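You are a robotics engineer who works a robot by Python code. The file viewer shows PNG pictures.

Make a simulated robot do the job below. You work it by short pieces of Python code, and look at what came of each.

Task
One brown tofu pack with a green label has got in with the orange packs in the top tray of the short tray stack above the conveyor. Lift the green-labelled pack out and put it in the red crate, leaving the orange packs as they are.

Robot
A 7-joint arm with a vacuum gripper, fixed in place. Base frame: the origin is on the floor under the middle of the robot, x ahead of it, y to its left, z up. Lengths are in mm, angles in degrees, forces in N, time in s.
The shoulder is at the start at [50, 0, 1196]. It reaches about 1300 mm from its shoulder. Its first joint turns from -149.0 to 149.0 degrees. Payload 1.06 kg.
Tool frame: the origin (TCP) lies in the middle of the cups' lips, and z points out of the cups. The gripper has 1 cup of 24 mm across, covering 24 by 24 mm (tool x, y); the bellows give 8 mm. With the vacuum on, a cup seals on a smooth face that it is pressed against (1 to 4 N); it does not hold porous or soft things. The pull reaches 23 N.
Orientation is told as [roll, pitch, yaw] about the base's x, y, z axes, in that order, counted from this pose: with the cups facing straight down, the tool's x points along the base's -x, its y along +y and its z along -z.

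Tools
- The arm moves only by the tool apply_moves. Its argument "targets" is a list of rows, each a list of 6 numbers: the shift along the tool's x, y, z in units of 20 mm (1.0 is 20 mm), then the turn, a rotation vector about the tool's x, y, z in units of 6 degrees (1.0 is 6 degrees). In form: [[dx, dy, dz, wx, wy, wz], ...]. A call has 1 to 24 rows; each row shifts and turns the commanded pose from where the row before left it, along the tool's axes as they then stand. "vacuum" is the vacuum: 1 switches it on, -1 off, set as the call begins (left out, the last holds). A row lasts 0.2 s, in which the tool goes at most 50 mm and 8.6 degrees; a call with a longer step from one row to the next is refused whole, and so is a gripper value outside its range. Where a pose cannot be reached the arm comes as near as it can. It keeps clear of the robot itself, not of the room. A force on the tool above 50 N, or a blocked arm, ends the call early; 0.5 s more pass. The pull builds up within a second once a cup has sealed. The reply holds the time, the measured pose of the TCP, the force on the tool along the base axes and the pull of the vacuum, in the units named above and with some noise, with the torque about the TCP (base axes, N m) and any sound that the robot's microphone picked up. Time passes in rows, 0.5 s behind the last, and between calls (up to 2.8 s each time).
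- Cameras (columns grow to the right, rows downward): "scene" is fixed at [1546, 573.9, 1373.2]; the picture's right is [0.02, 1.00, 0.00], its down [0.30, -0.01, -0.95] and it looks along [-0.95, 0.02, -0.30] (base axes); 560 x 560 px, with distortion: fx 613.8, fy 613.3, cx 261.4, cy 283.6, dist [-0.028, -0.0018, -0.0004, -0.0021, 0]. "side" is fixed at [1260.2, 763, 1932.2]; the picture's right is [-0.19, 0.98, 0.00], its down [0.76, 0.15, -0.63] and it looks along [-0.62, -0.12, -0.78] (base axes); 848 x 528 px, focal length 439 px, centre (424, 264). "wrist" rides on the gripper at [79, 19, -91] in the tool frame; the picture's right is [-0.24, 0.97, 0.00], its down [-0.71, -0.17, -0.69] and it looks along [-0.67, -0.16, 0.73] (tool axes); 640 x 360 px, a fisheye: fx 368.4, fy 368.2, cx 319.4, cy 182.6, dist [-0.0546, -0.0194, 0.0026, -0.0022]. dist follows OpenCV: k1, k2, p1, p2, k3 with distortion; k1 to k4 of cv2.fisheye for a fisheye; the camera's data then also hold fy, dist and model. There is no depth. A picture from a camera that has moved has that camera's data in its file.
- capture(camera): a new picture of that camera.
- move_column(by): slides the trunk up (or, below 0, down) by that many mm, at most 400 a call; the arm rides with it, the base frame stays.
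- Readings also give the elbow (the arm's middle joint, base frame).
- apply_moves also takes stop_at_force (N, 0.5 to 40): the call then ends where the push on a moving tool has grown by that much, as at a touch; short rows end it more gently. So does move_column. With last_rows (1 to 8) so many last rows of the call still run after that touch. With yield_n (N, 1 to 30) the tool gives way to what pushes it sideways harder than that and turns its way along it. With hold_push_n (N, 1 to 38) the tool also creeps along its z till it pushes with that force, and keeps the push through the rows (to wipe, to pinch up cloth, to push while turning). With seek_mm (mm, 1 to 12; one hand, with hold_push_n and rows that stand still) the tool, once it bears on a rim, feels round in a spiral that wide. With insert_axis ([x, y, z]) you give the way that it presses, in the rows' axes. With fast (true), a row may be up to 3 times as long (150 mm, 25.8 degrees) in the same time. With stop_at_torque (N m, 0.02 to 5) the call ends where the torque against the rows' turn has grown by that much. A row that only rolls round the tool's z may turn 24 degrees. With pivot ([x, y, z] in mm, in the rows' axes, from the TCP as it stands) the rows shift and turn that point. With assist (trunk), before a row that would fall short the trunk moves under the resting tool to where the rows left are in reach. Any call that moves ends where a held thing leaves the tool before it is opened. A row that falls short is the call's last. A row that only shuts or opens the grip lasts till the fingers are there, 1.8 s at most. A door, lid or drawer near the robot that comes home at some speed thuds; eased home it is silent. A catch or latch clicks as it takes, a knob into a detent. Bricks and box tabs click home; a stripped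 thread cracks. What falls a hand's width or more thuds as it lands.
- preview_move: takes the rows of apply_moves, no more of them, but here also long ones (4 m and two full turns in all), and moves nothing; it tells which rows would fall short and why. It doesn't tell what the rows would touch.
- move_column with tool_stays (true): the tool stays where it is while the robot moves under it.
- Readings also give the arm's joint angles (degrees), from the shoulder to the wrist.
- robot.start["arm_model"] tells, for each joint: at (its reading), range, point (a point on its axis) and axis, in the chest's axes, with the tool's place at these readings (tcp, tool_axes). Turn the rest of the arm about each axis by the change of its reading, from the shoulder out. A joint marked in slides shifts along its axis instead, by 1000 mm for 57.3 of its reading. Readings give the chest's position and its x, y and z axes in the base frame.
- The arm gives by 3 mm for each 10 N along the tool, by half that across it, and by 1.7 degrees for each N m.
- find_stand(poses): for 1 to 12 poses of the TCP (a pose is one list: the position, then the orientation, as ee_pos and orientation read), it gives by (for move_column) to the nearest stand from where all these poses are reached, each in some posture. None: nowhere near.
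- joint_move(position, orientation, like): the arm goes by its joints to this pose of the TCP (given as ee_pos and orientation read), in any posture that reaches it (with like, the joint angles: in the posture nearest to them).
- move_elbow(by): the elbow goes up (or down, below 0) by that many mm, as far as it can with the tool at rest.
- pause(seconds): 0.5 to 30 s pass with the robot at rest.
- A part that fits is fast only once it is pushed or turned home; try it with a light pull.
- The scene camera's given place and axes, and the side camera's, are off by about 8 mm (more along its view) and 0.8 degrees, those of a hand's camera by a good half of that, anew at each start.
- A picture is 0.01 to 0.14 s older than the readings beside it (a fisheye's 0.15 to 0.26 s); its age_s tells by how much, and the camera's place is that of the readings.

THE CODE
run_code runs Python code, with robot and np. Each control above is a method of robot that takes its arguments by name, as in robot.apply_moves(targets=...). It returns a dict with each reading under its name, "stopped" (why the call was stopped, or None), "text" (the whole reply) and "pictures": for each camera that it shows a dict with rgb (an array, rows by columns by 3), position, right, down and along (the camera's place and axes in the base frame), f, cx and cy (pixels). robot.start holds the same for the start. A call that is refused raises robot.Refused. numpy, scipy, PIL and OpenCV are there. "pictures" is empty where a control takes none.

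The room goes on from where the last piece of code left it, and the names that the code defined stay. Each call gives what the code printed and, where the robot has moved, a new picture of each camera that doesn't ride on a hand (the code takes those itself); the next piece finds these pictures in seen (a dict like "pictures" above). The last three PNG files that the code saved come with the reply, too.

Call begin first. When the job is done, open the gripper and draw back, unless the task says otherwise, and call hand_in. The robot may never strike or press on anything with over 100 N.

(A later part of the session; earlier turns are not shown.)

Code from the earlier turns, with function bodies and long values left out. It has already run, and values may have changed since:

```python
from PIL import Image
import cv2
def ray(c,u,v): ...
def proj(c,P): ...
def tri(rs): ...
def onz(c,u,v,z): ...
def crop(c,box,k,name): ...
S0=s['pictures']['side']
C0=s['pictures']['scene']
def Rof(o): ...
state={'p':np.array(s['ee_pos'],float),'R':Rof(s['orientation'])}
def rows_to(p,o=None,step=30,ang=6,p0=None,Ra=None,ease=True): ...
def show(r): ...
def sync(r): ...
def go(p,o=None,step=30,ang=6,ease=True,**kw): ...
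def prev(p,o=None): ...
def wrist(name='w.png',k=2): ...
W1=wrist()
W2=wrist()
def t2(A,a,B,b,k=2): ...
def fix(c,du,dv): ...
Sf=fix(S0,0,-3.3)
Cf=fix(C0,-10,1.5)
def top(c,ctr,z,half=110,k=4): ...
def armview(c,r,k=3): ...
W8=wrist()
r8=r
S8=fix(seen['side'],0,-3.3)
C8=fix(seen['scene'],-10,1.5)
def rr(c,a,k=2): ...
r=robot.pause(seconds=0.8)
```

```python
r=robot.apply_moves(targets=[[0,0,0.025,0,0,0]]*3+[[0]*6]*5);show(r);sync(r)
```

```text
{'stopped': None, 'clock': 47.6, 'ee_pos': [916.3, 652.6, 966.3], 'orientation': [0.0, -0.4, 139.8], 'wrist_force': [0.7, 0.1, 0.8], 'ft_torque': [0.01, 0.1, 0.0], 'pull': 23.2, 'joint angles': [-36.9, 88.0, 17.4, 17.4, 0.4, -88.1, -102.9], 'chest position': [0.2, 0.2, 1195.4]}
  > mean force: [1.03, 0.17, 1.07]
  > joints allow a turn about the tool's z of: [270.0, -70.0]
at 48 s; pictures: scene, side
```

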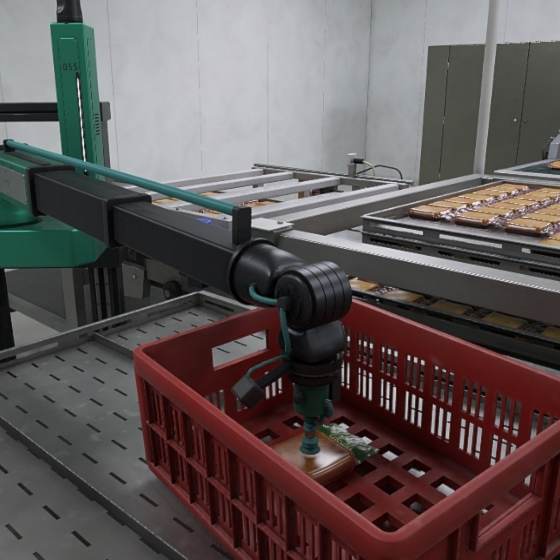

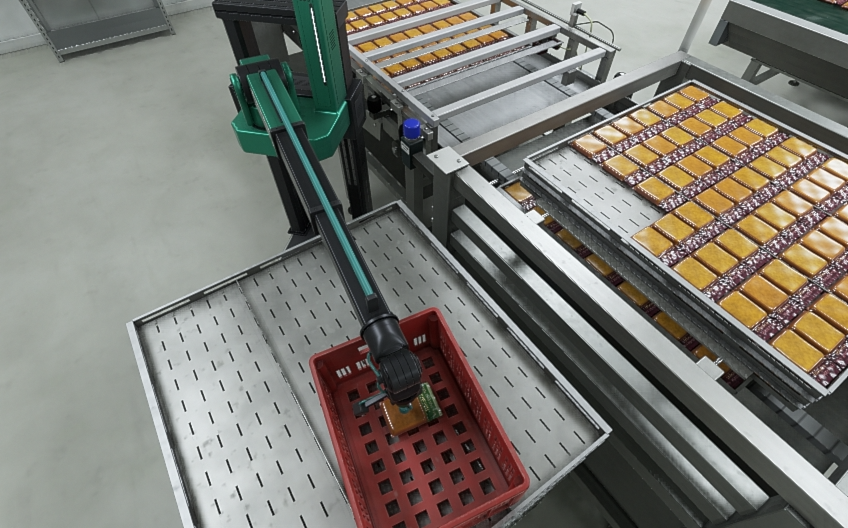

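```python
r=robot.apply_moves(targets=[[0]*6]*6,vacuum=-1);show(r);sync(r)
if r['pull']<1:
    p=state['p'].copy()
    r=go(p+[0,0,25],None,step=5)
    r=go([p[0]-3,p[1]-2,1200],None,step=20)
    r=go([760,520,1290],[0,0,35],step=25)
W11=wrist()
```

```text
{'stopped': None, 'clock': 49.5, 'ee_pos': [916.0, 653.1, 964.0], 'orientation': [0.0, 0.1, 139.8], 'wrist_force': [-0.5, 0.6, 1.0], 'ft_torque': [0.01, -0.03, -0.03], 'pull': 0.1, 'joint angles': [-37.0, 88.0, 17.4, 17.4, -0.1, -88.0, -102.7], 'chest position': [0.3, 0.4, 1195.4]}
  > mean force: [0.15, 0.03, 0.17]
  > joints allow a turn about the tool's z of: [270.0, -70.0]
{'stopped': None, 'clock': 51.2, 'ee_pos': [916.1, 653.4, 989.3], 'orientation': [0.0, 0.1, 139.8], 'wrist_force': [-0.8, -0.1, -0.3], 'ft_torque': [0.02, 0.03, 0.01], 'pull': 0.1, 'joint angles': [-37.0, 89.3, 17.4, 17.4, -0.1, -89.3, -102.7], 'chest position': [0.3, 0.4, 1195.4]}
  > joints allow a turn about the tool's z of: [270.0, -70.0]
{'stopped': None, 'clock': 54.2, 'ee_pos': [913.7, 652.9, 1201.0], 'orientation': [0.0, 0.1, 139.8], 'wrist_force': [0.2, -0.3, 0.5], 'ft_torque': [-0.02, -0.01, 0.02], 'pull': 0.1, 'joint angles': [-37.0, 100.4, 17.8, 17.8, -0.1, -100.4, -102.8], 'chest position': [0.3, 0.4, 1195.4]}
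  > joints allow a turn about the tool's z of: [270.0, -70.0]
{'stopped': None, 'clock': 58.5, 'ee_pos': [762.2, 520.1, 1290.6], 'orientation': [0.3, 0.1, 35.1], 'wrist_force': [-0.2, -0.4, 0.3], 'ft_torque': [-0.01, -0.01, 0.05], 'pull': 0.1, 'joint angles': [-36.1, 108.1, 12.8, 12.8, 0.3, -108.2, 1.1], 'chest position': [0.3, 0.3, 1195.4]}
  > joints allow a turn about the tool's z of: [170.0, -170.0]
at 58 s; pictures: scene, side, w.png
```

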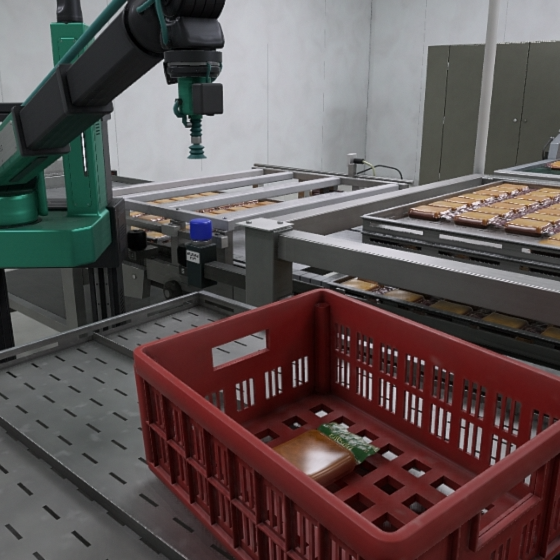

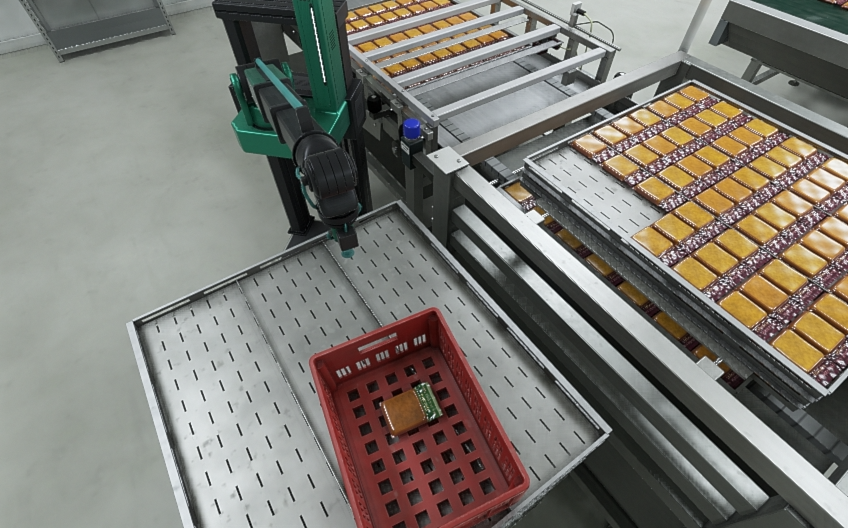

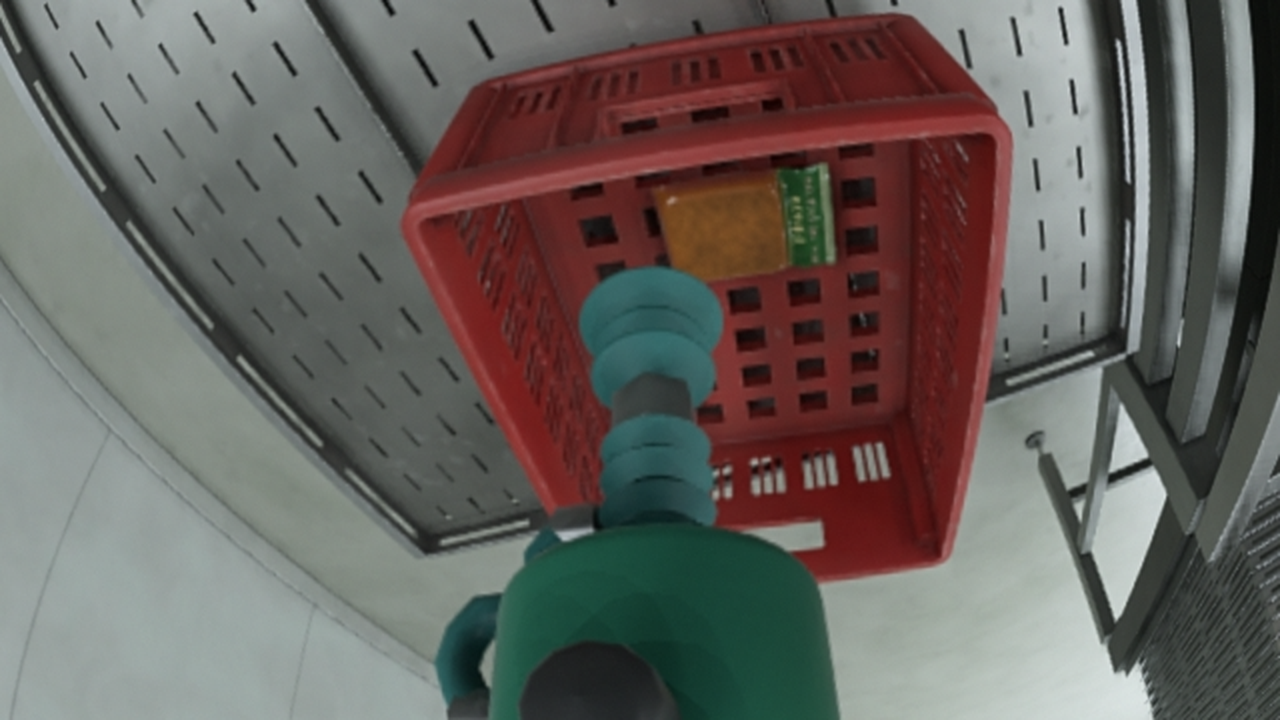

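```python
for n,a,b in(('a.png',S0,seen['side']),('b.png',C0,seen['scene'])):
    d=np.abs(cv2.GaussianBlur(a['rgb'],(3,3),0).astype(int)-cv2.GaussianBlur(b['rgb'],(3,3),0)).max(2)
    Image.fromarray(np.clip(d*3,0,255).astype(np.uint8)).save(n)
```

```text
at 58 s; pictures: a.png, b.png
```

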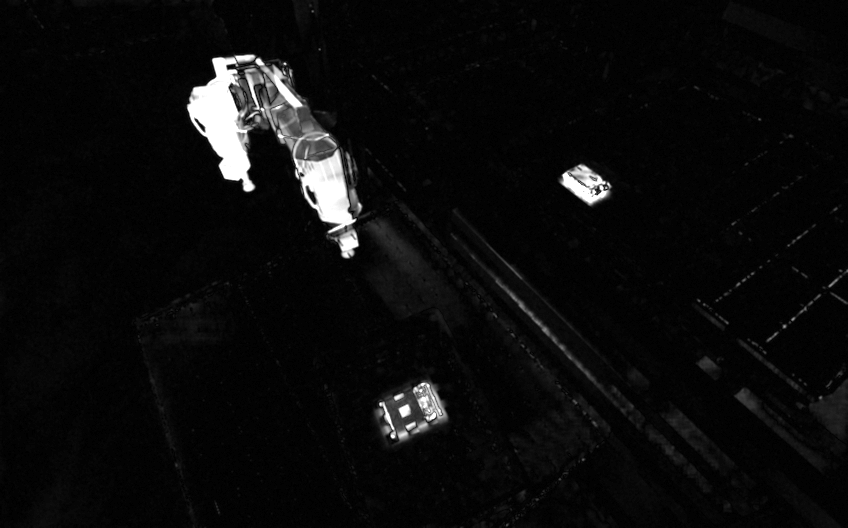

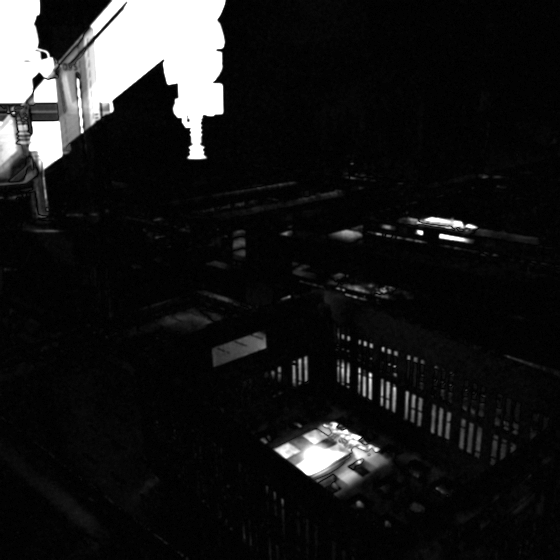

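Request:
hand_in()

```text
Handed in.
```

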